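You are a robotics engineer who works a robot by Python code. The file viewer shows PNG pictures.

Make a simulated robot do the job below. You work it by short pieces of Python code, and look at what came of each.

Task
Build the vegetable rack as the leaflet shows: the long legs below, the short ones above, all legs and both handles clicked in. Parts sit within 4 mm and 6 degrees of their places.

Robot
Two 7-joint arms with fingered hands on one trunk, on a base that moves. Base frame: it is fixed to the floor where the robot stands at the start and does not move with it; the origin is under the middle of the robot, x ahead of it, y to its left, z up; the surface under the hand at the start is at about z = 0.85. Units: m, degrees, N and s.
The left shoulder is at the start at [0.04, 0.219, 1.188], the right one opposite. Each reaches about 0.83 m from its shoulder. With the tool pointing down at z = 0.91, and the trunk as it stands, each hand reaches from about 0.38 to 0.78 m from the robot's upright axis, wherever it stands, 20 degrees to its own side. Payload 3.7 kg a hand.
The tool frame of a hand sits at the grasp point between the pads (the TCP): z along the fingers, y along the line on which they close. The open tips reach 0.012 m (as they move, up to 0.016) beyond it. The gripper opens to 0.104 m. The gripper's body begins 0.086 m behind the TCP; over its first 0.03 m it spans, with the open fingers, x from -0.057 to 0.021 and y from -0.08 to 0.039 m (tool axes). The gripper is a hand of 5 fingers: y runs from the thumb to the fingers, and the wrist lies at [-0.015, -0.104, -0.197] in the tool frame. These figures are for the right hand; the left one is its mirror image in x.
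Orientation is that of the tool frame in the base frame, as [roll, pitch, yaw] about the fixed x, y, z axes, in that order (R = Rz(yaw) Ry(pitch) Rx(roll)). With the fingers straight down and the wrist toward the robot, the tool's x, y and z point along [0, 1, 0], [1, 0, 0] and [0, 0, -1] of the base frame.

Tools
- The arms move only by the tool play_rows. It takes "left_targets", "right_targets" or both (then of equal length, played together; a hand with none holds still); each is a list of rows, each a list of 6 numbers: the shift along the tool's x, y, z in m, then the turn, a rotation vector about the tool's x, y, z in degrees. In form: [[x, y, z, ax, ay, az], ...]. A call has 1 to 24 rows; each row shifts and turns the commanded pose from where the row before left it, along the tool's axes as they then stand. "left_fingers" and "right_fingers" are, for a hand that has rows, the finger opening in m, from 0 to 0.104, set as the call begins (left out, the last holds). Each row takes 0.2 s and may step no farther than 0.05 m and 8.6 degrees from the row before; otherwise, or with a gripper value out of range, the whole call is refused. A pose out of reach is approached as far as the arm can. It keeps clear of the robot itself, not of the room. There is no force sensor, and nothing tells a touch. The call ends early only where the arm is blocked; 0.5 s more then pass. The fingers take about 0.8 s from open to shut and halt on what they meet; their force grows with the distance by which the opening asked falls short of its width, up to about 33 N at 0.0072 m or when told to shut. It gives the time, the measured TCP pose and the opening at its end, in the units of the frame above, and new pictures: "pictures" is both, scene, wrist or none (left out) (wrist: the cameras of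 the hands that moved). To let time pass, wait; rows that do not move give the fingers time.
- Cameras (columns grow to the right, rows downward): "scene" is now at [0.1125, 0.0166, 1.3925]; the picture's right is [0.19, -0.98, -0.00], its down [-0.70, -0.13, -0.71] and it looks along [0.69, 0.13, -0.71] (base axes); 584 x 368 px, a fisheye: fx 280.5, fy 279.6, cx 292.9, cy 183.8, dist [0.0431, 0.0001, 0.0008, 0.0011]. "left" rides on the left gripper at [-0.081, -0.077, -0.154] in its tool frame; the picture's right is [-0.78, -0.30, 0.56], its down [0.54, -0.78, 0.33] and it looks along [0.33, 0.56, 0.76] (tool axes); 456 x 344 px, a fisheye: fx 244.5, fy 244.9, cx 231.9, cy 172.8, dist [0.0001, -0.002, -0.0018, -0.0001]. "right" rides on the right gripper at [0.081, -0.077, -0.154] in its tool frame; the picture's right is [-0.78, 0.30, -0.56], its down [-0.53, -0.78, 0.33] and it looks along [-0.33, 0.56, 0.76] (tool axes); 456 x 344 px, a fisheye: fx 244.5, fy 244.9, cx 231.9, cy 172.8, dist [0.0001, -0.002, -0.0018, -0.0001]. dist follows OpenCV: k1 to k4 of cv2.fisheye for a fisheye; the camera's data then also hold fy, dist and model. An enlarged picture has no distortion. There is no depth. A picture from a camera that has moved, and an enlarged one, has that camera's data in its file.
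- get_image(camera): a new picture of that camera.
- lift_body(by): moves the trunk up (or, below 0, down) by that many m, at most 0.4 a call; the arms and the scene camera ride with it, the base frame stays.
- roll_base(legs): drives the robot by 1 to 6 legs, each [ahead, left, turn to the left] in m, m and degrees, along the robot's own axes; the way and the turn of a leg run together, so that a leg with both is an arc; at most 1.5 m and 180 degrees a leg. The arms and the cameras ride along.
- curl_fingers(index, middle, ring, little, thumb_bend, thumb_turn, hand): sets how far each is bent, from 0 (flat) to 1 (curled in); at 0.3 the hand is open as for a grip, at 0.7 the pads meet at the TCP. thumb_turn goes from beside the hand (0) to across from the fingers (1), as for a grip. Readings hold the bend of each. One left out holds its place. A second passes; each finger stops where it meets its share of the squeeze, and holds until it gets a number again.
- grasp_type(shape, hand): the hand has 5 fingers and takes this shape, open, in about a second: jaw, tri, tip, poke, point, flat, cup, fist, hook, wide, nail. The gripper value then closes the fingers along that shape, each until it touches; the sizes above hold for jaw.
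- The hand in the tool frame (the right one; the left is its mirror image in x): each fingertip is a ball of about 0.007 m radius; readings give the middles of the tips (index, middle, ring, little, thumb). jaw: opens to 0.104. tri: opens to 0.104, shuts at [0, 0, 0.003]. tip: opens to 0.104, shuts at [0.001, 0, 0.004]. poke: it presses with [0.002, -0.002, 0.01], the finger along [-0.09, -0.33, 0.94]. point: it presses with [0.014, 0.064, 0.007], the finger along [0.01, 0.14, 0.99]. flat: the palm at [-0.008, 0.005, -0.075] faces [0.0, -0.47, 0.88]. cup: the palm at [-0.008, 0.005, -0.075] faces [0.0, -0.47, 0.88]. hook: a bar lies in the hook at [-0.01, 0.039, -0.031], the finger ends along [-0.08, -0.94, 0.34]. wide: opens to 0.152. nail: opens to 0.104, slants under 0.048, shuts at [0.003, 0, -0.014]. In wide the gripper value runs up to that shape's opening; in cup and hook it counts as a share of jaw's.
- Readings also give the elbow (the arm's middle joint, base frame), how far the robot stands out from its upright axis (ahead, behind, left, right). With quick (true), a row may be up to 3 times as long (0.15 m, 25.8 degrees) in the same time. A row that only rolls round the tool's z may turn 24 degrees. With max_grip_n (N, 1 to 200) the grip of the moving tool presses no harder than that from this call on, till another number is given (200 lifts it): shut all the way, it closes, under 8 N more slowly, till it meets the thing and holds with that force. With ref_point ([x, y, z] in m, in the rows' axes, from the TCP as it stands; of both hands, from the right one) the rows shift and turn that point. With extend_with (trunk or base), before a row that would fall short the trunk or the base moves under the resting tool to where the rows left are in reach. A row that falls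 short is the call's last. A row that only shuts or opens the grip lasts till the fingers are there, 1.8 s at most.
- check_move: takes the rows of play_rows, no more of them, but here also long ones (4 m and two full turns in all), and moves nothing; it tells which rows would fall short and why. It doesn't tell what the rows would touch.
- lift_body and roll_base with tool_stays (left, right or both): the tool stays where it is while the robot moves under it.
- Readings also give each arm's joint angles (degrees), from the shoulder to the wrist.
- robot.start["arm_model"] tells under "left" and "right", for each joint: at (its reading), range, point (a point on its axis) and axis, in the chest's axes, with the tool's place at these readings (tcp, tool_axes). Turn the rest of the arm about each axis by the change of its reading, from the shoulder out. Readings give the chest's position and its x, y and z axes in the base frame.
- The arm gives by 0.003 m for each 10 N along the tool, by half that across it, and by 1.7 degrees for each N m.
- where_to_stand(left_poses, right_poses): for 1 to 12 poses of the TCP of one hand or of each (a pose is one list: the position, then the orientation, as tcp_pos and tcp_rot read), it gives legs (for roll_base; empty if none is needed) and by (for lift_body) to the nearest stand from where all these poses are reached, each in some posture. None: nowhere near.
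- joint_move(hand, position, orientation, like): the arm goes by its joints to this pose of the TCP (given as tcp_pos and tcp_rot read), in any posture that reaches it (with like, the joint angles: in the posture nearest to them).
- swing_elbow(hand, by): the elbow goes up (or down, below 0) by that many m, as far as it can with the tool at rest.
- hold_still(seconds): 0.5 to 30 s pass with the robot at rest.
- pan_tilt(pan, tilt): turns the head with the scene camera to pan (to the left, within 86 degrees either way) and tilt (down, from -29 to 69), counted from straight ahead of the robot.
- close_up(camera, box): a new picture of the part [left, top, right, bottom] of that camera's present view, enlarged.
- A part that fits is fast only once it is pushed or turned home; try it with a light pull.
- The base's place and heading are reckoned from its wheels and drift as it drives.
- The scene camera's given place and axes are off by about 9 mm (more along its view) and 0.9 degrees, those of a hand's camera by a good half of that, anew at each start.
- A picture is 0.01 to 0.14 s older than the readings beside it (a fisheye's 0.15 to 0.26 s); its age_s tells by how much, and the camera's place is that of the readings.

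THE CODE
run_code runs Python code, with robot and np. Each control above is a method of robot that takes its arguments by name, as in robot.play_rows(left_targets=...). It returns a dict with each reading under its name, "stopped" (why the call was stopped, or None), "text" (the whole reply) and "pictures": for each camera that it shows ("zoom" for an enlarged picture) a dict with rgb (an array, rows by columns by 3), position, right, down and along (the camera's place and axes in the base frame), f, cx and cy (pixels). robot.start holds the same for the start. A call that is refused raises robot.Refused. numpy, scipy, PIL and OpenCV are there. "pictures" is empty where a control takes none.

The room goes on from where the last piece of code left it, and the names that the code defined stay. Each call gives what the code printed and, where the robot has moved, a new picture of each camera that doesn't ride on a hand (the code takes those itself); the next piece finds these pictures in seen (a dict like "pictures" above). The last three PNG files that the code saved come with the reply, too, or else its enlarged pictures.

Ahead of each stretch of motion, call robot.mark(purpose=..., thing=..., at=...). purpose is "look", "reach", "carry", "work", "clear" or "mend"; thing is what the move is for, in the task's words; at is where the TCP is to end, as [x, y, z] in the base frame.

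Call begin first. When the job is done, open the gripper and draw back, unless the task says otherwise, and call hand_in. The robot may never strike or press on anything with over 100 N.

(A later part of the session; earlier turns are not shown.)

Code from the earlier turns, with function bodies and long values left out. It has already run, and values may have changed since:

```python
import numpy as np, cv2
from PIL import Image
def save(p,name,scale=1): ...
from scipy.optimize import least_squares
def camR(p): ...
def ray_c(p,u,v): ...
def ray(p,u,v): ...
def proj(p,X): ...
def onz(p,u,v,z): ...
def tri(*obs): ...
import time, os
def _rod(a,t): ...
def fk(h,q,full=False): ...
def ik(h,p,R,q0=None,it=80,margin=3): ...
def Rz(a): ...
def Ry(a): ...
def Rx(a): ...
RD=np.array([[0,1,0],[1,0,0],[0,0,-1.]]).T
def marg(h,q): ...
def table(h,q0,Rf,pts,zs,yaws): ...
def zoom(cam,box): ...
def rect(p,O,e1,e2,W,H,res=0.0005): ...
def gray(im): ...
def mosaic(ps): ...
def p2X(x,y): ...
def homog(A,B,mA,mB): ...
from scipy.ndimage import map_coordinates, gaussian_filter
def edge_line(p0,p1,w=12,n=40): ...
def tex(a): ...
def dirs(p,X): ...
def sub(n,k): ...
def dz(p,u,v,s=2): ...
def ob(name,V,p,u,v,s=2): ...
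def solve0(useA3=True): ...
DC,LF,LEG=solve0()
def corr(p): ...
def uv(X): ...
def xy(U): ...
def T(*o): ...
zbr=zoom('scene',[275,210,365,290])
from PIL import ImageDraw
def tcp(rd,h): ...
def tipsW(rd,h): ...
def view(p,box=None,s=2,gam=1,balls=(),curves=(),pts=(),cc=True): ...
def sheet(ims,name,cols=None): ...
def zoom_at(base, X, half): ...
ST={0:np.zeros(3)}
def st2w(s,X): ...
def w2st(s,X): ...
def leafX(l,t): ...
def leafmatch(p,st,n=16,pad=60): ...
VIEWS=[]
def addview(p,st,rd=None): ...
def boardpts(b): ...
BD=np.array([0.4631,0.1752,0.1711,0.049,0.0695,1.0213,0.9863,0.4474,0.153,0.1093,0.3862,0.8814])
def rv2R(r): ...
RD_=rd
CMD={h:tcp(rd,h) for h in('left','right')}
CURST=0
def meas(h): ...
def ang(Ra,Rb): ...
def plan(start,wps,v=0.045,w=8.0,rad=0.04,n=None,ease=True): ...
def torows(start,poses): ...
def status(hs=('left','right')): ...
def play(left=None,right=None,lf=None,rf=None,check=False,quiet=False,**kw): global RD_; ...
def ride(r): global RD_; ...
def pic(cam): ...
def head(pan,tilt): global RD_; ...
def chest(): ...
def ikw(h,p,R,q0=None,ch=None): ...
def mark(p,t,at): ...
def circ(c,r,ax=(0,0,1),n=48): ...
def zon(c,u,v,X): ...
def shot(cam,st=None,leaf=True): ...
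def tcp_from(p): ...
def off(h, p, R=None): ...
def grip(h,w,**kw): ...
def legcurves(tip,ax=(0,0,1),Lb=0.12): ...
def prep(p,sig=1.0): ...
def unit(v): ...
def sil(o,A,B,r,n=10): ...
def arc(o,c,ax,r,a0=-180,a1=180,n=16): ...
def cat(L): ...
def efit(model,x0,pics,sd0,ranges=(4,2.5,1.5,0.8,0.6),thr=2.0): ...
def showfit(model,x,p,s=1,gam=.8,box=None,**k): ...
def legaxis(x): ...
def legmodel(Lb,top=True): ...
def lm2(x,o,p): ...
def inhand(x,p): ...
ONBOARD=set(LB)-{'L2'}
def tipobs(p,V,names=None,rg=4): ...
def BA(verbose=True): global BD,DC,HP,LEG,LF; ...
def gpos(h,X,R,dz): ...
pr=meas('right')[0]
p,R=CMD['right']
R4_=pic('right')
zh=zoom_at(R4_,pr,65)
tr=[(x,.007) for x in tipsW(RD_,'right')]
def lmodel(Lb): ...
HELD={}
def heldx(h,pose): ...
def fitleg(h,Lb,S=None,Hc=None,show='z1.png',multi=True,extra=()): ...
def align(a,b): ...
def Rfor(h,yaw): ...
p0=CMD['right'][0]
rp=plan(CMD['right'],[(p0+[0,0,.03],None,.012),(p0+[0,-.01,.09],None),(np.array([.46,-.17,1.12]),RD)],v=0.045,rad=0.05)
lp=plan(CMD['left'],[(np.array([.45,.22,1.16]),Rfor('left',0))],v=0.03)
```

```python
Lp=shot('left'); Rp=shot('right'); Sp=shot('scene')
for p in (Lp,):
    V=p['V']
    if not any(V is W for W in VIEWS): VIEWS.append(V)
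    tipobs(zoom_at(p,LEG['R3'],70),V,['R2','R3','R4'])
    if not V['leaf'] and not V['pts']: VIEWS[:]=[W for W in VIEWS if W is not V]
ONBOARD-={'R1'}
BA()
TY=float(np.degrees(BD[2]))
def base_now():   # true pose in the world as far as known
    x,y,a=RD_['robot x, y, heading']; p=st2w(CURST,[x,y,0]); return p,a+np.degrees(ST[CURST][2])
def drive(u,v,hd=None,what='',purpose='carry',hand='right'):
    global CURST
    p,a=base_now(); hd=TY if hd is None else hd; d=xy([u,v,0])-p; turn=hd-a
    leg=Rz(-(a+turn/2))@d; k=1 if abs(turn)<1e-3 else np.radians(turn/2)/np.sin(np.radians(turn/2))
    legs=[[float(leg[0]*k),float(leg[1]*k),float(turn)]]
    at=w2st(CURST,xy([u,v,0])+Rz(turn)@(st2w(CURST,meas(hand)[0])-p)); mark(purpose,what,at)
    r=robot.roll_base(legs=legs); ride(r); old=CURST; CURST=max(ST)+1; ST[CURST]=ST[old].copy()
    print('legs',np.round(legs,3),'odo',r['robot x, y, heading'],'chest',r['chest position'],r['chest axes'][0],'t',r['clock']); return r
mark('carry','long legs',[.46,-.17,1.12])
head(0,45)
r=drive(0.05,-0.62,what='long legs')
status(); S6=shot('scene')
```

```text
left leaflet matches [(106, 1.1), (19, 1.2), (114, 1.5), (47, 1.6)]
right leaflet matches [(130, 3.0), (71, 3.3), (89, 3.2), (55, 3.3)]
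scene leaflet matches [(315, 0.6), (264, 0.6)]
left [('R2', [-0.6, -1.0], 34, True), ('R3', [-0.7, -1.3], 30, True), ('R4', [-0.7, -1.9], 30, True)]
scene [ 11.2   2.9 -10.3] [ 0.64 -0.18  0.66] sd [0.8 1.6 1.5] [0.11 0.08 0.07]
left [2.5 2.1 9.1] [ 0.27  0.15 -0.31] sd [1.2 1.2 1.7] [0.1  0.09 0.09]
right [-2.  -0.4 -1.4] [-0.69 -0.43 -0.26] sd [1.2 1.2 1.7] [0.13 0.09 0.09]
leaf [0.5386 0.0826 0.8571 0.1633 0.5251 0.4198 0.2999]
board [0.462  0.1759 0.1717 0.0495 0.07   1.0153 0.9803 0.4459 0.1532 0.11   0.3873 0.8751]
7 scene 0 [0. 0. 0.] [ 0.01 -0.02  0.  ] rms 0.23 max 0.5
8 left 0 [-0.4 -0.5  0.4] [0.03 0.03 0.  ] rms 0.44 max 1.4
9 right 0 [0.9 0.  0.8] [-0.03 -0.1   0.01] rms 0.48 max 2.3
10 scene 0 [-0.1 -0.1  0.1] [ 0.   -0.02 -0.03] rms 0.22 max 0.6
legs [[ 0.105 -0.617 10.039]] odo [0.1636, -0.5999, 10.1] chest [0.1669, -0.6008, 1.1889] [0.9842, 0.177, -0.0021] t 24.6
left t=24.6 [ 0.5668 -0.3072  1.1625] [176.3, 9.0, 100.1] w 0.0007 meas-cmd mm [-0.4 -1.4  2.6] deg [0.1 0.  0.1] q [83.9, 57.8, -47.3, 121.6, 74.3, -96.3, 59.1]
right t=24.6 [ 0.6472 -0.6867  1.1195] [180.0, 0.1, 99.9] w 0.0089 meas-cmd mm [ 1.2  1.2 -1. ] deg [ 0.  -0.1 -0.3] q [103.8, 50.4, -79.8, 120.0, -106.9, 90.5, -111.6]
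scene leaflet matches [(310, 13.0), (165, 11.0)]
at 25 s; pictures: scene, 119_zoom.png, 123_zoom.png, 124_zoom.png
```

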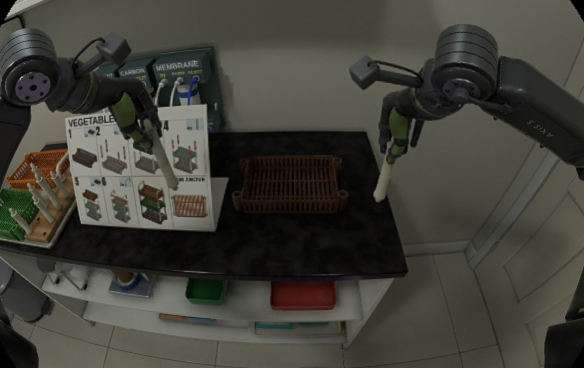

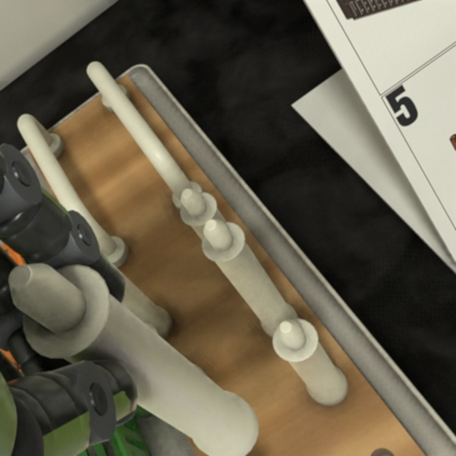

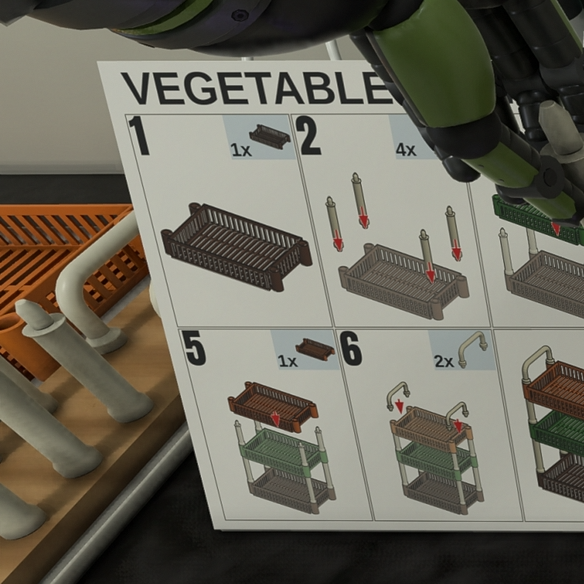

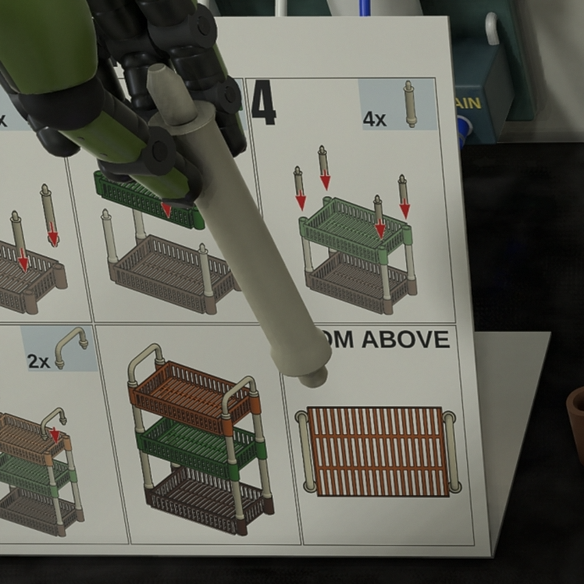

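```python
Rp=shot('right'); Lp=shot('left'); BA()
def tost(p,st_from,st_to):
    """picture from another station, expressed in st_to's frame"""
    q={k:v for k,v in p.items()}; Q=Rz(np.degrees(ST[st_from][2]-ST[st_to][2])); q['position']=w2st(st_to,st2w(st_from,p['position']))
    for k in('right','down','along'): q[k]=Q@np.array(p[k])
    return q
Z=np.array([0,0,1.])
SK=dict(FL=(-1,1),FR=(-1,-1),RL=(1,1),RR=(1,-1))
BS=dict(a=.065,b=.13,ro=.0125,ri=.0075,h=.05)
def sock(x,n,a=None,b=None):
    i,j=SK[n]; return x[:3]+Rz(np.degrees(x[3]))@np.array([i*(a or BS['a']),j*(b or BS['b']),0])
def bm_free(x,o,p):
    L=[]
    for n in p['socks']:
        c=sock(x,n,x[4],x[5]); L+=[arc(o,c,Z,x[6],-180,180,24),arc(o,c,Z,x[7],-180,180,16)]
    return cat(L)
xb=np.r_[w2st(CURST,xy([.69,-.609,.905])),np.radians(TY)-ST[CURST][2]]
zs_={n:zoom_at(S6,sock(xb,n),14) for n in SK}
for n in SK: zs_[n]['socks']=[n]
zb0=tost(zbr,0,CURST); zb0['socks']=['FL','FR','RR']
x,info=efit(bm_free,np.r_[xb,.065,.13,.0125,.0075],list(zs_.values())+[zb0],[.01,.01,.01,.05,.002,.003,.001,.001],ranges=(4,3,2,1.5,1,.6),thr=.4); print(x,info,uv(st2w(CURST,x[:3])),np.degrees(x[3]))
sheet([showfit(bm_free,x,zs_[n],.6,.5) for n in SK]+[showfit(bm_free,x,zb0,.6,.6)],'z1.png',3)
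```

```text
left leaflet matches [(34, 10.3)]
scene [ 11.3   2.9 -10.3] [ 0.63 -0.19  0.66] sd [0.7 1.5 1.5] [0.1  0.08 0.06]
left [2.5 2.2 8.9] [ 0.28  0.13 -0.31] sd [1.2 1.2 1.6] [0.1  0.09 0.08]
right [-2.1 -0.3 -1.3] [-0.68 -0.42 -0.25] sd [1.2 1.2 1.7] [0.13 0.09 0.09]
leaf [0.5386 0.0826 0.857  0.1632 0.5247 0.4198 0.2999]
board [0.462  0.1758 0.1718 0.0495 0.07   1.0153 0.9803 0.4459 0.1532 0.11   0.3874 0.875 ]
st 1 [-0.0095  0.0024] 0.09344696140640375
9 right 0 [0.8 0.  0.8] [-0.02 -0.1   0.01] rms 0.48 max 2.3
10 scene 0 [-0.1 -0.1  0.1] [ 0.   -0.02 -0.03] rms 0.22 max 0.6
11 scene 1 [ 0. -0.  0.] [-0.    0.02  0.  ] rms 0.26 max 1.0
12 left 1 [-0.1  0.1  0.5] [ 0.02  0.01 -0.01] rms 0.21 max 0.9
[ 0.7915 -0.4859  0.9043  0.169   0.0646  0.129   0.0127  0.0079] [(20, 40, 0.17), (22, 40, 0.2), (18, 40, 0.19), (22, 40, 0.26), (45, 120, 0.38)] [ 0.6889 -0.6089  0.9043] 9.681658991198352
at 25 s; pictures: z1.png
```

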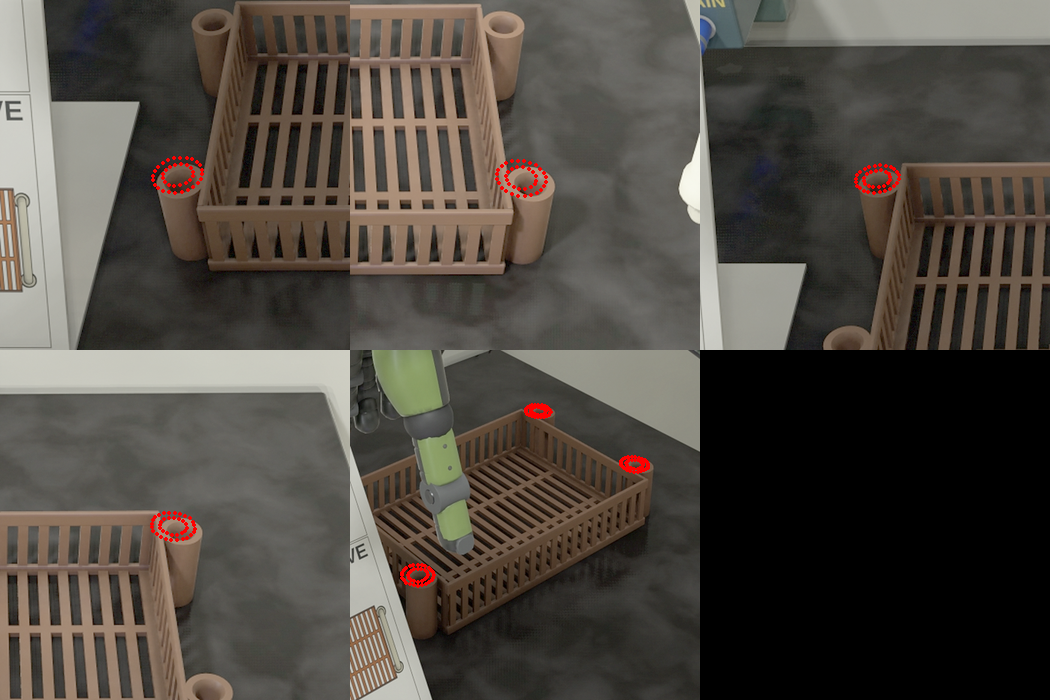

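```python
def gradim(p):
    if '_gr' not in p:
        G=prep(p); p['_gr']=[np.gradient(g) for g in G]
    return p['_gr']
def search(p,P,Tn,mm=8,cap=None):
    """best image shift of a contour; returns shift px, score, runner-up"""
    c=corr(p); q=proj(c,P); t=proj(c,P+1e-4*Tn)-q; t/=np.linalg.norm(t,axis=1)[:,None]+1e-12; nn=np.c_[-t[:,1],t[:,0]]
    w0=unit(np.cross(P.mean(0)-c['position'],[.3,.5,.8])); pm=np.linalg.norm(proj(c,P+1e-3*w0)-q,axis=1).mean(); N=int(mm*pm)+1
    G=gradim(p); H_,W_=G[0][0].shape; S=np.zeros((2*N+1,2*N+1)); k=np.arange(-N,N+1)
    for (u,v),n,tt in zip(q,nn,t):
        iu=np.clip(int(round(u))+k,0,W_-1); iv=np.clip(int(round(v))+k,0,H_-1); a=0;b=0
        for gy,gx in G:
            X=gx[np.ix_(iv,iu)];Y=gy[np.ix_(iv,iu)]; a=a+(X*n[0]+Y*n[1])**2; b=b+(X*tt[0]+Y*tt[1])**2
        S+=np.sqrt(np.maximum(np.sqrt(a/3)-1.5*np.sqrt(b/3),0).clip(0,cap or 6))
    S=gaussian_filter(S/len(q),.7); j,i=np.unravel_index(S.argmax(),S.shape); far=np.hypot(*np.meshgrid(k-k[i],k-k[j]))>1.5*pm
    return np.array([k[i],k[j]],float),S.max(),S[far].max()
def ring(o,c,ax=Z): return cat([arc(o,c,ax,BS['ro'],-180,180,36),arc(o,c,ax,BS['ri'],-180,180,24)])
def findsock(p,X,mm=8):
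    c=corr(p); s,a,b=search(p,*ring(c['position'],X),mm); return proj(c,X)[0]+s,round(a,2),round(b,2)
BS.update(ro=.013,ri=.008)
obs={}
for n in SK:
    q,a,b=findsock(zs_[n],sock(xb,n)); obs[n]=[(corr(zs_[n]),*q)]; print(n,q,a,b)
for n,q in dict(FL=(238,759),FR=(967,383),RR=(644,209)).items(): obs[n].append((corr(zb0),q[0]/2-.25,q[1]/2-.25))
Pn={n:tri(*obs[n]) for n in('FL','FR','RR')}; print(Pn)
def f(x): return np.concatenate([proj(c,sock(x,n,x[4],x[5]))[0]-[u,v] for n in obs for c,u,v in obs[n]])
x=least_squares(f,np.r_[xb,.065,.13]).x; print(x,f(x))
x,info=efit(bm_free,np.r_[x,.013,.008],list(zs_.values())+[zb0],[.01,.01,.01,.05,.002,.003,.001,.001],ranges=(1.2,1,.6),thr=.4); print(x,info,uv(st2w(CURST,x[:3])),np.degrees(x[3]))
sheet([showfit(bm_free,x,zs_[n],2,.5,box=(212,212,372,372)) for n in SK],'z1.png',4)
```

```text
FL [301.8891 301.1619] 1.69 1.2
FR [300.4621 306.6071] 1.73 1.18
RL [300.0742 306.4909] 1.79 1.07
RR [301.5412 301.7132] 1.82 1.29
{'FL': (array([ 0.7043, -0.3717,  0.9025]), [0.0001, 0.0001]), 'FR': (array([ 0.7475, -0.6287,  0.9033]), [0.0003, 0.0003]), 'RR': (array([ 0.8755, -0.6069,  0.9024]), [0.0002, 0.0002])}
[ 0.7897 -0.4893  0.9027  0.1693  0.0646  0.1304] [-0.1429 -0.0055  0.3934  0.1257 -0.0121 -0.4567 -0.2675  0.9846 -0.0316 -0.1551  0.194   0.2675  0.0864 -0.5984]
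[ 0.79   -0.4892  0.9023  0.1694  0.0648  0.1307  0.0125  0.0084] [(38, 40, 0.06), (37, 40, 0.06), (36, 40, 0.04), (38, 40, 0.06), (103, 120, 0.1)] [ 0.6868 -0.6119  0.9023] 9.708189216920031
at 25 s; pictures: z1.png
```

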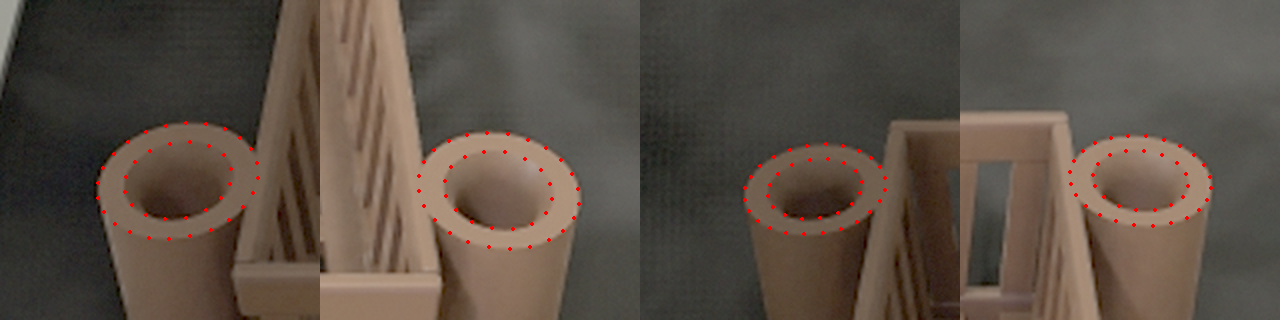

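```python
BS.update(a=.065,b=.1305,ro=.0125,ri=.0084); BR=x[:4].copy()
def tiny(): Image.new('RGB',(8,8)).save('z0.png')
def pose_for(h,B,yaw):
    R=Rfor(h,yaw); return np.array(B)-R@HELD[h][0],R
def truetcp(h):
    return tcp_from(pic(h))
def toward(h,p,R):
    """command that takes the hand from its camera-read pose to p,R"""
    t,Rc=truetcp(h); Q=R@Rc.T; return p+(CMD[h][0]-t),Q@CMD[h][1]
HD=RD_['robot x, y, heading'][2]
tg=pose_for('right',sock(BR,'FR')+[0,0,.032],HD)
mark('carry','long leg',tg[0]-[0,0,.032])
p,R=toward('right',*tg)
play(right=plan(CMD['right'],[(p+[0,0,.04],R),(p,None,.02)],v=.035))
def sockfit(pics,X,mm=5,arcs=None):
    ob=[]
    for p in pics:
        q,a,b=findsock(p,X,mm); ob.append((corr(p),*q,a,b))
    return ob
def over(h,Lb,X,show=True,multi=False):
    """leg in hand against socket X; each camera's relative offset"""
    x,ims,(S,Hc,zs,zh)=fitleg(h,Lb,show=None,multi=multi,extra=[circ(X,.0125)])
    zs2=zoom_at(S,(X+x[:3])/2,20); zh2=zoom_at(Hc,(X+x[:3])/2,38); B=x[:3]; ax=legaxis(x); oS=[];oL=[]
    for p in(zs2,zh2):
        c=corr(p); o=c['position']
        q,a,b=findsock(p,X,5); oS.append((c,*q))
        s,a2,b2=search(p,*cat([sil(o,B+.014*ax,B+.04*ax,.0095,8),arc(o,B,ax,.0116,-100,100,24)]),3); oL.append((c,*(proj(c,B)[0]+s))); print(p['cam'],'socket score',a,b,'leg',round(a2,2),round(b2,2))
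    Xs,e1=tri(*oS); Xl,e2=tri(*oL); print('socket',Xs,e1,'(model %s)'%((Xs-X)*1000).round(1),'leg',Xl,e2,'leg-socket mm',((Xl-Xs)*1000).round(1),'tilt deg',np.degrees(x[3:5]).round(1))
    def drawq(p,s,q,ql):
        c=corr(p); im=view(p,None,s,.55); d=ImageDraw.Draw(im)
        for P,sh in[(ring(c['position'],X)[0],q-proj(c,X)[0]),(arc(c['position'],B,ax,.0116,-100,100,16)[0],ql-proj(c,B)[0])]:
            for u,v in (proj(c,P)+sh+.5)*s-.5: d.ellipse([u-1,v-1,u+1,v+1],fill=(255,0,0))
        return im
    if show: sheet(ims+[drawq(zs2,.8,np.array(oS[0][1:]),np.array(oL[0][1:])),drawq(zh2,1.02,np.array(oS[1][1:]),np.array(oL[1][1:]))],'z1.png',4)
    return x,Xs,Xl
x,Xs,Xl=over('right',.12,sock(BR,'FR'))
```

```text
right t=26.5 [ 0.7528 -0.6256  1.0325] [-180.0, -1.2, 100.2] w 0.0083 meas-cmd mm [ 3.1  2.4 -2.1] deg [-0.2 -0.2 -0.1] q [92.6, 36.6, -85.9, 96.7, -119.3, 76.1, -116.8]
right leg [ 0.7522 -0.6309  0.9257  0.0193  0.0148] [(37, 38, 0.09), (39, 66, 0.23)]
bottom in tool [-0.0078 -0.0015  0.1054] axis [ 0.0361  0.0199 -0.9991] tilt 2.4 at tips [-0.0041  0.0006  0.003 ]
scene socket score 1.85 0.98 leg 2.42 1.68
right socket score 1.29 0.73 leg 2.33 1.67
socket [ 0.7509 -0.6283  0.8993] [0.0007, 0.0007] (model [ 3.   0.5 -3. ]) leg [ 0.751  -0.6302  0.9269] [0.0006, 0.0006] leg-socket mm [ 0.1 -1.9 27.6] tilt deg [1.1 0.8]
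at 26 s; pictures: scene, z1.png
```

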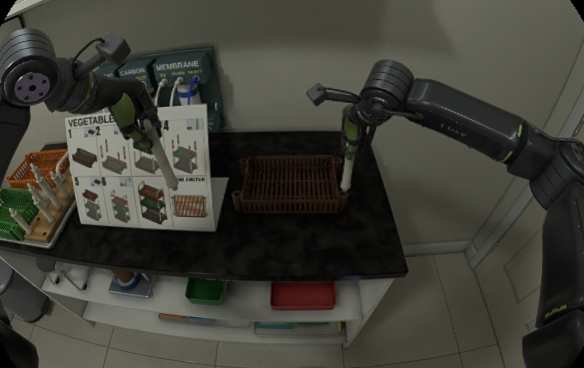

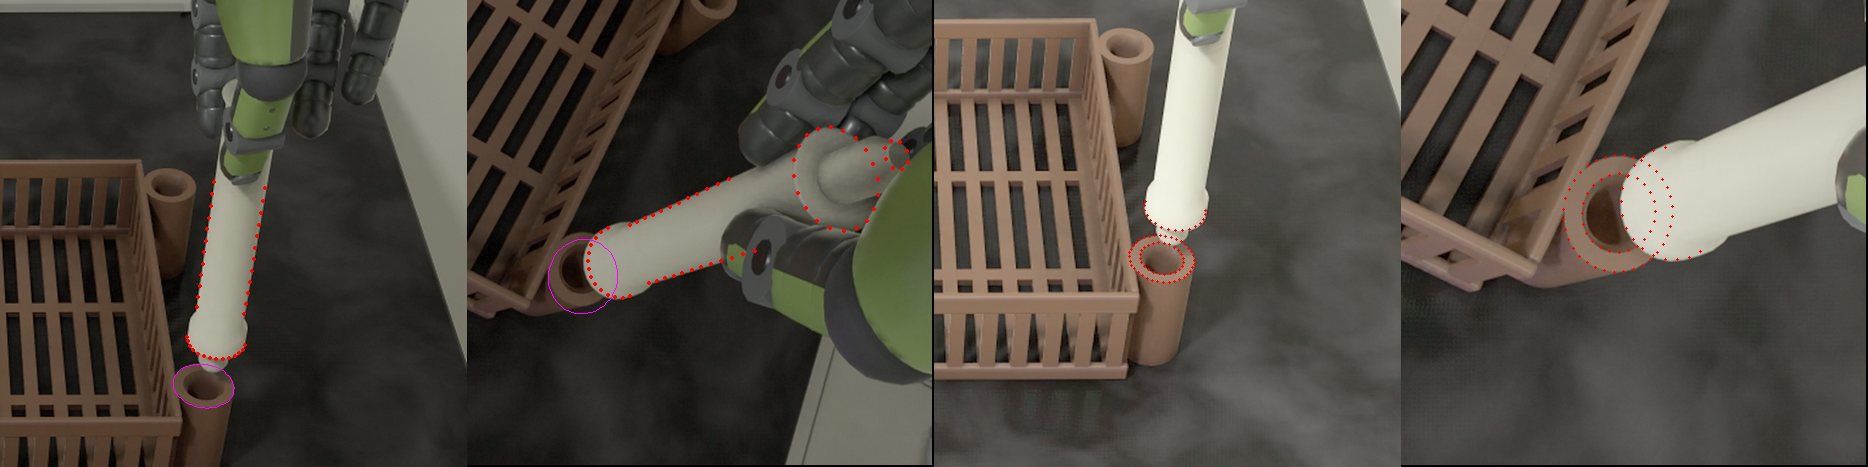

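```python
def shifted(h,B,d,Q=np.eye(3)):
    """command moved so that point B shifts by d and everything turns by Q about B"""
    p,R=CMD[h]; return B+d+Q@(p-B),Q@R
Q=align(legaxis(x),Z); d=Xs-Xl
a=shifted('right',Xl,np.r_[d[:2],-.008],Q); b=shifted('right',Xl,d,Q)
t0=truetcp('right')[0]; c0=CMD['right'][0].copy()
mark('work','long leg',b[0])
play(right=plan(CMD['right'],[(a[0],a[1],.005),(b[0],b[1],.005)],rad=.003))
print('moved',(truetcp('right')[0]-t0)*1000,'cmd',(CMD['right'][0]-c0)*1000,RD_['right_fingertips'])
x,Xs,Xl=over('right',.12,sock(BR,'FR'))
S=pic('scene'); zz=zoom_at(S,sock(BR,'FR'),14); sheet([view(zz,(192,172,392,372),3,.6)],'z2.png')
```

```text
right t=28.2 [ 0.7491 -0.6278  1.006 ] [179.0, -1.9, 100.2] w 0.0092 meas-cmd mm [ 1.6 -0.1 -1. ] deg [-0.2  0.  -0.1] q [89.6, 38.0, -87.1, 99.3, -123.4, 73.4, -113.8]
moved [ -4.2572  -2.6871 -26.024 ] cmd [ -2.2225   0.347  -27.6335] [[0.0062, 0.0091, 0.004], [-0.0103, 0.0133, 0.004], [-0.0273, 0.0049, -0.0013], [-0.0427, 0.0068, -0.012], [0.0, -0.0131, 0.0024]]
right leg [ 0.7477 -0.6285  0.9029  0.0025 -0.0221] [(38, 38, 0.06), (44, 66, 0.15)]
bottom in tool [-0.0039 -0.0028  0.1022] axis [ 0.0146  0.0158 -0.9998] tilt 1.2 at tips [-0.0025 -0.0012  0.003 ]
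scene socket score 0.95 0.93 leg 2.43 1.87
right socket score 1.08 0.76 leg 2.35 1.61
socket [ 0.7514 -0.6303  0.9001] [0.0005, 0.0005] (model [ 3.5 -1.5 -2.2]) leg [ 0.7501 -0.6297  0.9008] [0.0007, 0.0007] leg-socket mm [-1.3  0.7  0.8] tilt deg [ 0.1 -1.3]
at 28 s; pictures: scene, z1.png, z2.png
```

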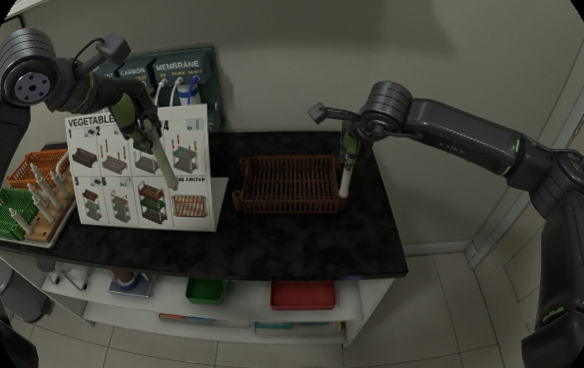

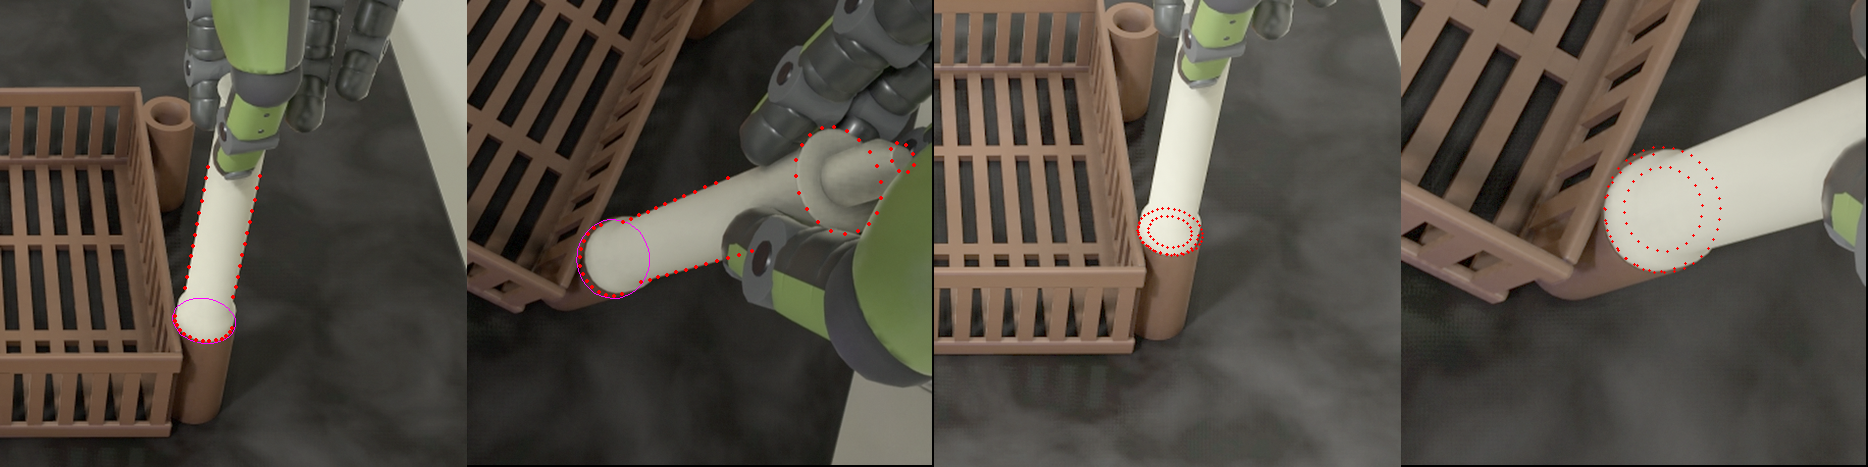

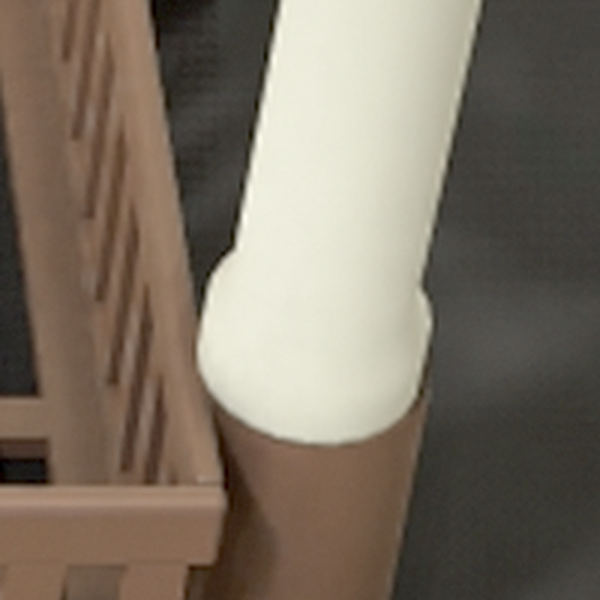

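```python
def gap(X,S=None,show=None,lower=True):
    """height of the leg's collar edge over the tube's lower edge, less the tube's 50 mm"""
    S=S or pic('scene'); p=zoom_at(S,X-[0,0,.015],14); c=corr(p); w=unit(np.cross(X-c['position'],Z))
    def m(x,o,p):
        T_=X+x[0]*w+x[1]*Z; B=X+x[2]*w+x[3]*Z
        return cat([sil(o,T_-.042*Z,T_-.008*Z,.0125,6),arc(o,T_-.05*Z,Z,.0125,-60,60,12),arc(o,B,Z,.0116,-75,75,20),sil(o,B+.016*Z,B+.03*Z,.0095,4)])
    x,info=efit(m,[0,0,0,0],[p],[.003]*4,ranges=(2.5,1.5,1,.6),thr=.4); print('gap mm %.2f'%((x[3]-x[1])*1000),(x*1000).round(2),info)
    return showfit(m,x,p,2,.6,box=(192,162,392,402))
i0=gap(sock(BR,'FR'))
t0=truetcp('right')[0]; p,R=CMD['right']
play(right=[(p+[0,.001,-.002*k],R) for k in(1,2,3,3)])
print('moved',(truetcp('right')[0]-t0)*1000,RD_['right_fingertips'])
i1=gap(sock(BR,'FR'))
x,ims,_=fitleg('right',.12,show=None,multi=False)
sheet([i0,i1]+ims,'z1.png')
```

```text
gap mm -0.41 [0.17 0.66 0.25 0.25] [(46, 52, 0.06)]
right t=29.5 [ 0.7481 -0.6261  1.0042] [178.5, -2.0, 100.2] w 0.01 meas-cmd mm [0.6 0.6 3.2] deg [ 0.  -0.4 -0.1] q [89.3, 37.9, -87.2, 99.3, -124.0, 73.1, -113.5]
moved [ 1.5709  2.8974 -1.9221] [[0.0062, 0.0091, 0.004], [-0.0117, 0.013, 0.0039], [-0.0273, 0.0049, -0.0013], [-0.0427, 0.0068, -0.012], [0.0004, -0.0138, 0.0018]]
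gap mm 0.20 [0.1  0.67 0.22 0.88] [(46, 52, 0.03)]
right leg [ 0.7522 -0.629   0.8987  0.0024 -0.0084] [(38, 38, 0.09), (56, 66, 0.15)]
bottom in tool [-0.0078 -0.0012  0.1044] axis [ 0.0278  0.0251 -0.9993] tilt 2.1 at tips [-0.005   0.0013  0.003 ]
at 29 s; pictures: scene, z1.png
```

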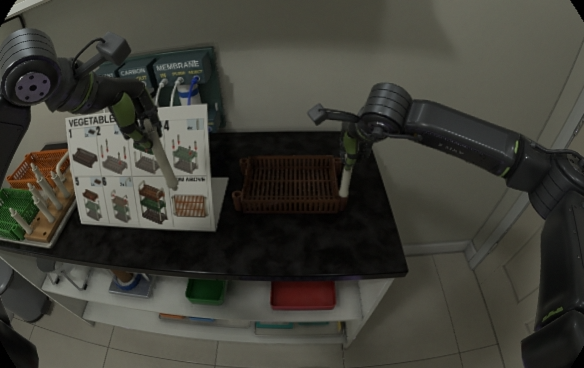

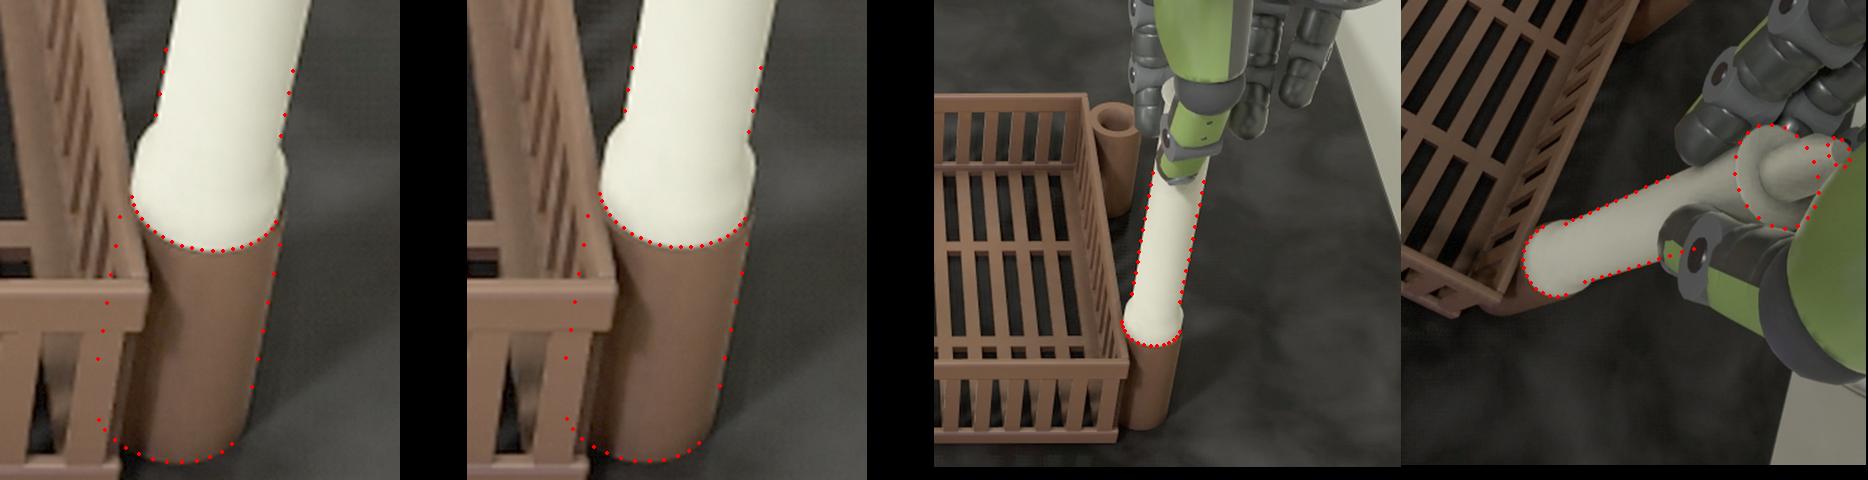

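```python
t0=meas('right')[0]; p,R=CMD['right']
play(right=[(p+[0,0,.003*k],R) for k in(1,2,3)])
print('moved',(meas('right')[0]-t0)*1000,RD_['right_fingertips'])
i2=gap(sock(BR,'FR')+[0,0,.002])
sheet([i1,i2],'z1.png')
```

```text
right t=30.6 [ 0.7495 -0.6275  1.0091] [178.9, -2.0, 100.2] w 0.01 meas-cmd mm [ 2.  -0.8 -0.9] deg [-0.1 -0.  -0.1] q [89.9, 38.0, -86.9, 99.3, -123.1, 73.7, -114.0]
moved [ 1.4 -1.4  4.9] [[0.0062, 0.0091, 0.004], [-0.0113, 0.013, 0.0042], [-0.0273, 0.0049, -0.0013], [-0.0427, 0.0068, -0.012], [0.0002, -0.0141, 0.003]]
gap mm 2.90 [ 0.26 -1.6   1.39  1.3 ] [(30, 52, 0.18)]
at 31 s; pictures: scene, z1.png
```

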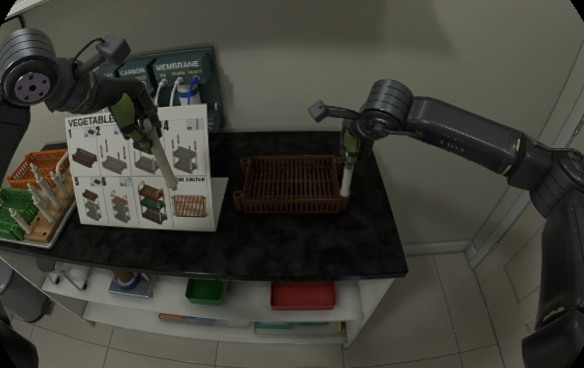

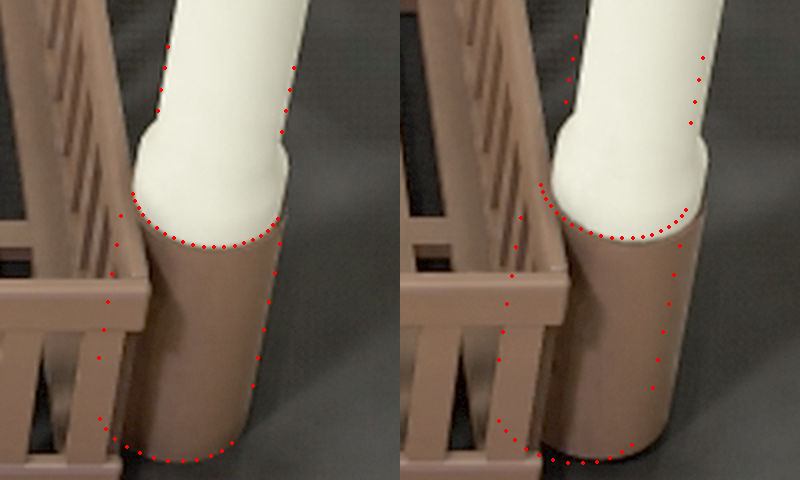

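```python
p,R=CMD['right']; d=Rz(TY)@np.array([-.095,-.045,0])
mark('carry','brown basket',meas('right')[0]+d)
play(right=plan(CMD['right'],[(p+d*.9+[0,0,.001],None),(p+d-[0,0,.0035],None,.008)],v=.016,rad=.005))
print(RD_['right_fingertips'])
def bmodel(x,o,p): return cat([ring(o,sock(x,n)) for n in p['socks']])
def fitbasket(x0,names,S=None,mm=10,fixz=True,show='z1.png',gam=.55):
    S=S or pic('scene'); ps=[]; ob=[]
    for n in names:
        p=zoom_at(S,sock(x0,n),16); p['socks']=[n]; q,a,b=findsock(p,sock(x0,n),mm); ps.append(p); ob.append((corr(p),q,n)); print(n,a,b,end=' | ')
    sd=np.array([.02,.02,.0002 if fixz else .005,.1])
    s=least_squares(lambda x:np.r_[np.concatenate([proj(c,sock(x,n))[0]-q for c,q,n in ob]),(x-x0)/sd],x0,x_scale=.01); print('px',s.fun[:-4].round(1))
    x,info=efit(bmodel,s.x,ps,sd,ranges=(1,.6),thr=.4); print('basket',x,'yaw %.2f'%np.degrees(x[3]),'uv',uv(st2w(CURST,x[:3])),info)
    ims=[showfit(bmodel,x,p,1.2,gam,box=(167,167,417,417)) for p in ps]
    if show: sheet(ims,show)
    return x
x0=BR.copy(); x0[:3]+=d+[0,-.004,0]
BR=fitbasket(x0,['FL','RL','RR'],mm=20)
```

```text
right t=32.7 [ 0.6626 -0.6848  1.0054] [178.8, -2.0, 100.1] w 0.0087 meas-cmd mm [ 1.   2.5 -1.1] deg [-0.1 -0.1 -0.2] q [89.0, 53.4, -86.4, 123.3, -124.8, 78.3, -106.4]
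[[0.0061, 0.0105, 0.0042], [-0.0113, 0.013, 0.0042], [-0.0273, 0.0049, -0.0013], [-0.0427, 0.0068, -0.012], [0.0017, -0.014, 0.0031]]
FL 0.9 0.83 | RL 1.87 1.11 | RR 1.57 1.16 | px [ 0.9 -3.6 -0.8  4.4 -0.2  0.4]
basket [ 0.7168 -0.5556  0.9024  0.0657] yaw 3.76 uv [ 0.6034 -0.6649  0.9024] [(22, 60, 0.16), (17, 60, 0.33), (52, 60, 0.07)]
at 33 s; pictures: scene, z1.png
```

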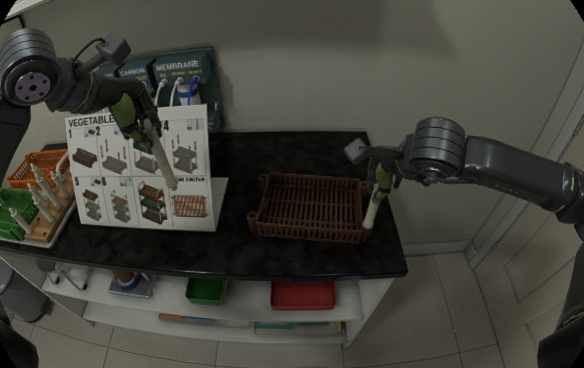

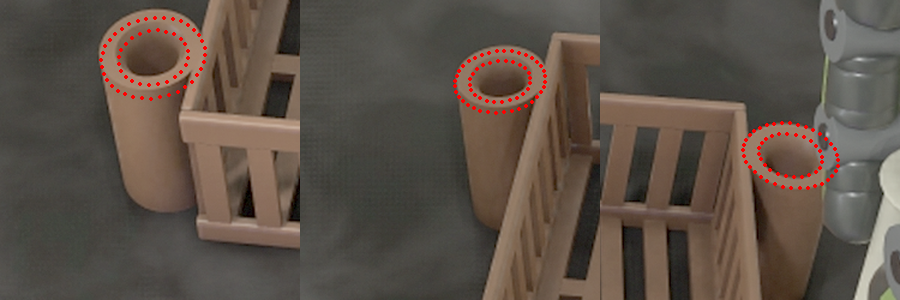

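```python
BR=fitbasket(BR,['FL','RL','RR'],mm=8,show=None)
def rb(x,y,z):  # robot frame -> base frame
    X,Y,a=RD_['robot x, y, heading']; return np.array([X,Y,0])+Rz(a)@np.array([x,y,z])
p,R=CMD['right']
mark('clear','long leg',p+[0,0,.115])
rp=[CMD['right']]*3+plan(CMD['right'],[(p+[0,0,.05],None,.025),(p+[0,0,.115],Rz(HD)@RD)],v=.035)
play(right=rp,rf=0.046)
BR=fitbasket(BR,['FL','RL','RR'],mm=5,show=None)
x,ims,_=fitleg('left',.12,show=None)
tg=pose_for('left',sock(BR,'RL')+[0,0,.032],HD); p,R=toward('left',*tg)
mark('carry','long leg',tg[0]-[0,0,.032])
play(left=plan(CMD['left'],[(rb(.53,.10,1.14),None),(p+[0,0,.05],R),(p,None,.02)],v=.04))
x,Xs,Xl=over('left',.12,sock(BR,'RL'))
```

```text
FL 2.01 1.14 | RL 2.06 1.19 | RR 1.47 1.13 | px [-0.3  0.5  0.5 -0.4 -0.1 -0.2]
basket [ 0.718  -0.5548  0.9023  0.0562] yaw 3.22 uv [ 0.6048 -0.6643  0.9023] [(56, 60, 0.09), (54, 60, 0.13), (46, 60, 0.08)]
right t=35.8 [ 0.6615 -0.6861  1.1191] [-179.9, -0.1, 100.2] w 0.0454 meas-cmd mm [-0.1  1.2 -2.4] deg [0.1 0.1 0.1] q [103.9, 49.5, -80.1, 116.7, -106.7, 89.5, -114.0]
FL 2.02 1.08 | RL 2.09 1.12 | RR 1.94 1.07 | px [ 0.1  0.4  0.3 -0.6 -0.4  0.1]
basket [ 0.7174 -0.5551  0.9024  0.054 ] yaw 3.09 uv [ 0.6042 -0.6645  0.9024] [(57, 60, 0.13), (56, 60, 0.13), (57, 60, 0.07)]
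left leg [ 0.5701 -0.3126  1.0597 -0.0118  0.0212] [(37, 38, 0.11), (52, 66, 0.17)]
bottom in tool [ 0.0114 -0.0048  0.1028] axis [-0.137   0.0597 -0.9888] tilt 8.6 at tips [-0.0024  0.0012  0.003 ]
left t=38.9 [ 0.7735 -0.4178  1.0389] [176.3, 7.7, 100.0] w 0.0009 meas-cmd mm [-0.2 -1.2  4.2] deg [ 0.1 -0.4  0.2] q [79.1, 23.8, -65.9, 82.2, 48.2, -77.6, 55.5]
left leg [ 0.7755 -0.4233  0.9454 -0.0341 -0.    ] [(25, 38, 0.08), (35, 66, 0.17)]
bottom in tool [ 0.0062 -0.0071  0.0935] axis [-0.1297  0.031  -0.9911] tilt 7.7 at tips [-0.0057 -0.0043  0.003 ]
scene socket score 2.02 1.18 leg 1.6 1.54
left socket score 1.17 0.67 leg 1.99 1.64
socket [ 0.7792 -0.4183  0.8987] [0.0013, 0.0013] (model [ 3.9  3.  -3.7]) leg [ 0.7774 -0.422   0.9396] [0.0009, 0.0009] leg-socket mm [-1.8 -3.7 41. ] tilt deg [-2. -0.]
at 39 s; pictures: scene, z1.png
```

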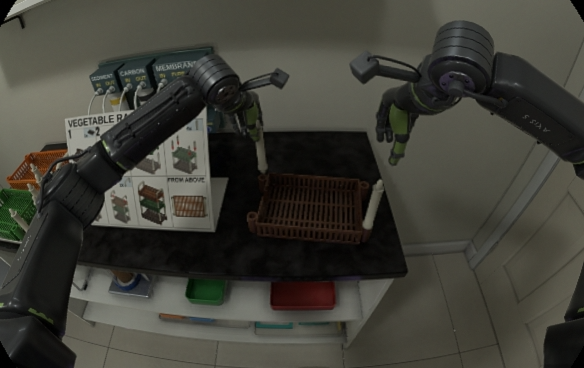

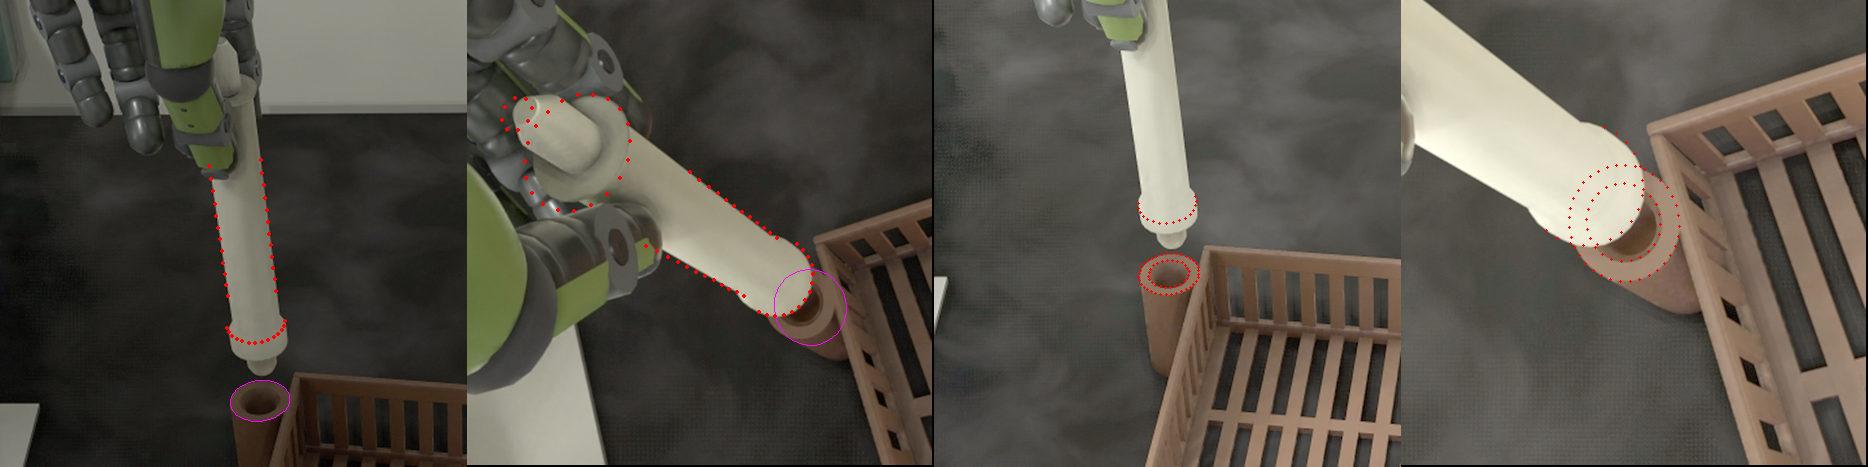

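```python
def legpts(o,B,ax,Lb,cam,top=True):
    L=[sil(o,B+.016*ax,B+(Lb-.04)*ax,.0095,10),arc(o,B,ax,.0116,-85,85,18),sil(o,B+.002*ax,B+.006*ax,.0116,2)]
    if cam!='scene' and top: L+=[arc(o,B+Lb*ax,ax,.0114,-180,180,20),arc(o,B+(Lb+.02)*ax,ax,.003,-180,180,8)]
    return L
def ztop(): pass
S=pic('scene'); X=sock(BR,'RL'); zz=zoom_at(S,X+[0,0,.02],14); c=corr(zz)
im=view(zz,(212,182,372,362),4,.6); im.save('z1.png')
```

```text
at 39 s; pictures: z1.png
```

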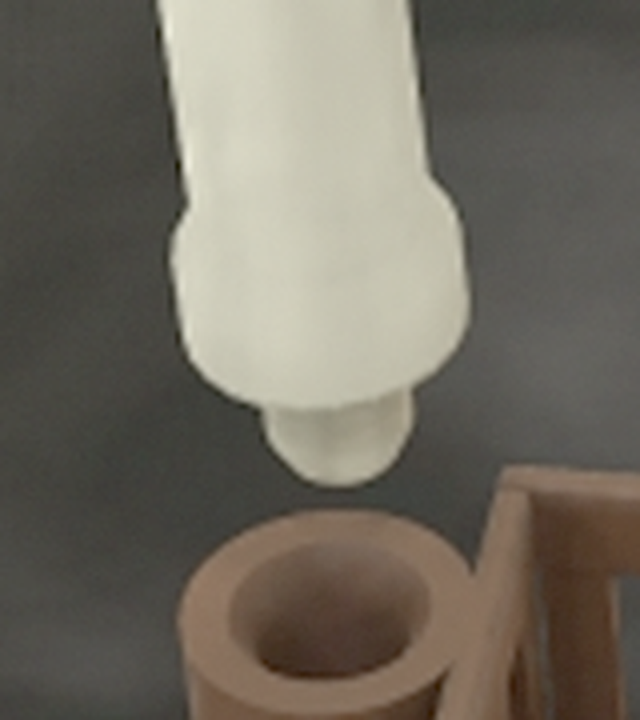

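```python
def occl(o,P,A,B,r):
    """True where the sight line o->P passes through cylinder A-B"""
    t=np.linspace(0.05,.995,160)[:,None,None]; Q=o+t*(P-o)[None]; ax=unit(B-A); s=(Q-A)@ax; d=np.linalg.norm(Q-A-s[...,None]*ax,axis=2)
    return ((s>0)&(s<np.linalg.norm(B-A))&(d<r)).any(0)
def legpts(o,B,ax,Lb,cam,peg=True):
    L=[sil(o,B+.016*ax,B+(Lb-.04)*ax,.0095,10),arc(o,B,ax,.0116,-85,85,18)]
    if cam=='scene':
        L+=[sil(o,B+.002*ax,B+.005*ax,.0116,2)]
        if peg: L+=[arc(o,B-.0155*ax,ax,.003,-50,50,6)]
    else: L+=[arc(o,B+Lb*ax,ax,.0114,-180,180,20),arc(o,B+(Lb+.02)*ax,ax,.003,-180,180,8)]
    return L
def over(h,Lb,X,show=True,tilts=(0,),peg=True):
    S=pic('scene'); Hc=pic(h); pose=tcp_from(Hc); x0=heldx(h,pose); mid=(x0[:3]+legaxis(x0)*Lb+X)/2; d=np.linalg.norm(mid-S['position'])
    zs=zoom_at(S,mid-[0,0,.01],max(20,280*((x0[2]+Lb-X[2])*.5+.012)/d)); zh=zoom_at(Hc,pose[0]+pose[1]@[0,0,.035],64)
    B0=x0[:3]; a0=legaxis(x0)
    for p in(zs,zh):
        o=corr(p)['position']; P,_=ring(o,X); p['keep']=~(occl(o,P,B0,B0+Lb*a0,.0128)|occl(o,P,B0-.016*a0,B0,.0072))
    def m(x,o,p):
        e=x[5:8] if p['cam']!='scene' else 0; P,Tn=ring(o+e,X+[x[8],x[9],0]); P,Tn=cat(legpts(o+e,x[:3],legaxis(x),Lb,p['cam'],peg)+[(P[p['keep']],Tn[p['keep']])]); return P-e,Tn
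    # coarse: socket in both pictures
    c=corr(zs); P,Tn=ring(c['position'],X); s,a,b=search(zs,P[zs['keep']],Tn[zs['keep']],4); ds=onz(c,*(proj(c,X)[0]+s),X[2])-X
    c=corr(zh); P,Tn=ring(c['position'],X+ds); s,a2,b2=search(zh,P[zh['keep']],Tn[zh['keep']],4); o,dd=ray(c,*(proj(c,X+ds)[0]+s)); w=X+ds-o; e=w-dd*(w@dd)
    best=None; sd=[.005,.005,.005,.08,.08,.0012,.0012,.0012,.003,.003]; piv=Lb-.017
    for dzz in(0,-.003,.003,-.006,.006):
        for dx in tilts:
            for dy in tilts:
                y=np.r_[x0+[-dx*piv,-dy*piv,dzz,dx,dy],e,ds[:2]]; y[:3]+=e
                x,info=efit(m,y,[zs,zh],sd,ranges=(3,2,1.2,.8,.6),thr=.6); sc=sum(i[0] for i in info)
                if best is None or sc>best[0]: best=(sc,x,info)
        if best[0]>=.92*sum(i[1] for i in info): break
    sc,x,info=best; Xs=X+[x[8],x[9],0]
    print(h,info,'cam err',(x[5:8]*1000).round(1),'socket shift',(x[8:]*1000).round(1),'LEG-SOCKET mm',((x[:3]-Xs)*1000).round(1),'tilt',np.degrees(x[3:5]).round(1))
    HELD[h]=inhand(np.r_[x[:3]-x[5:8],x[3:5]],Hc)
    if show: sheet([showfit(m,x,zs,.9,.6),showfit(m,x,zh,1.15,.6)],'z1.png')
    return x,Xs,x[:3]
HELD['left']=(np.array([0.0114,-0.0048,0.1028]),unit([-0.137,0.0597,-0.9888]))
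t=time.time(); x,Xs,Xl=over('left',.12,sock(BR,'RL')); print(time.time()-t)
```

```text
left [(99, 108, 0.06), (93, 108, 0.08)] cam err [-2.8 -3.2  1.1] socket shift [0.2 0.4] LEG-SOCKET mm [-0.3 -2.7 33.4] tilt [-0.   0.9]
bottom in tool [ 0.01   -0.0049  0.104 ] axis [-0.1209  0.0669 -0.9904] tilt 7.9 at tips [-0.0023  0.0019  0.003 ]
7.426206588745117
at 39 s; pictures: z1.png
```

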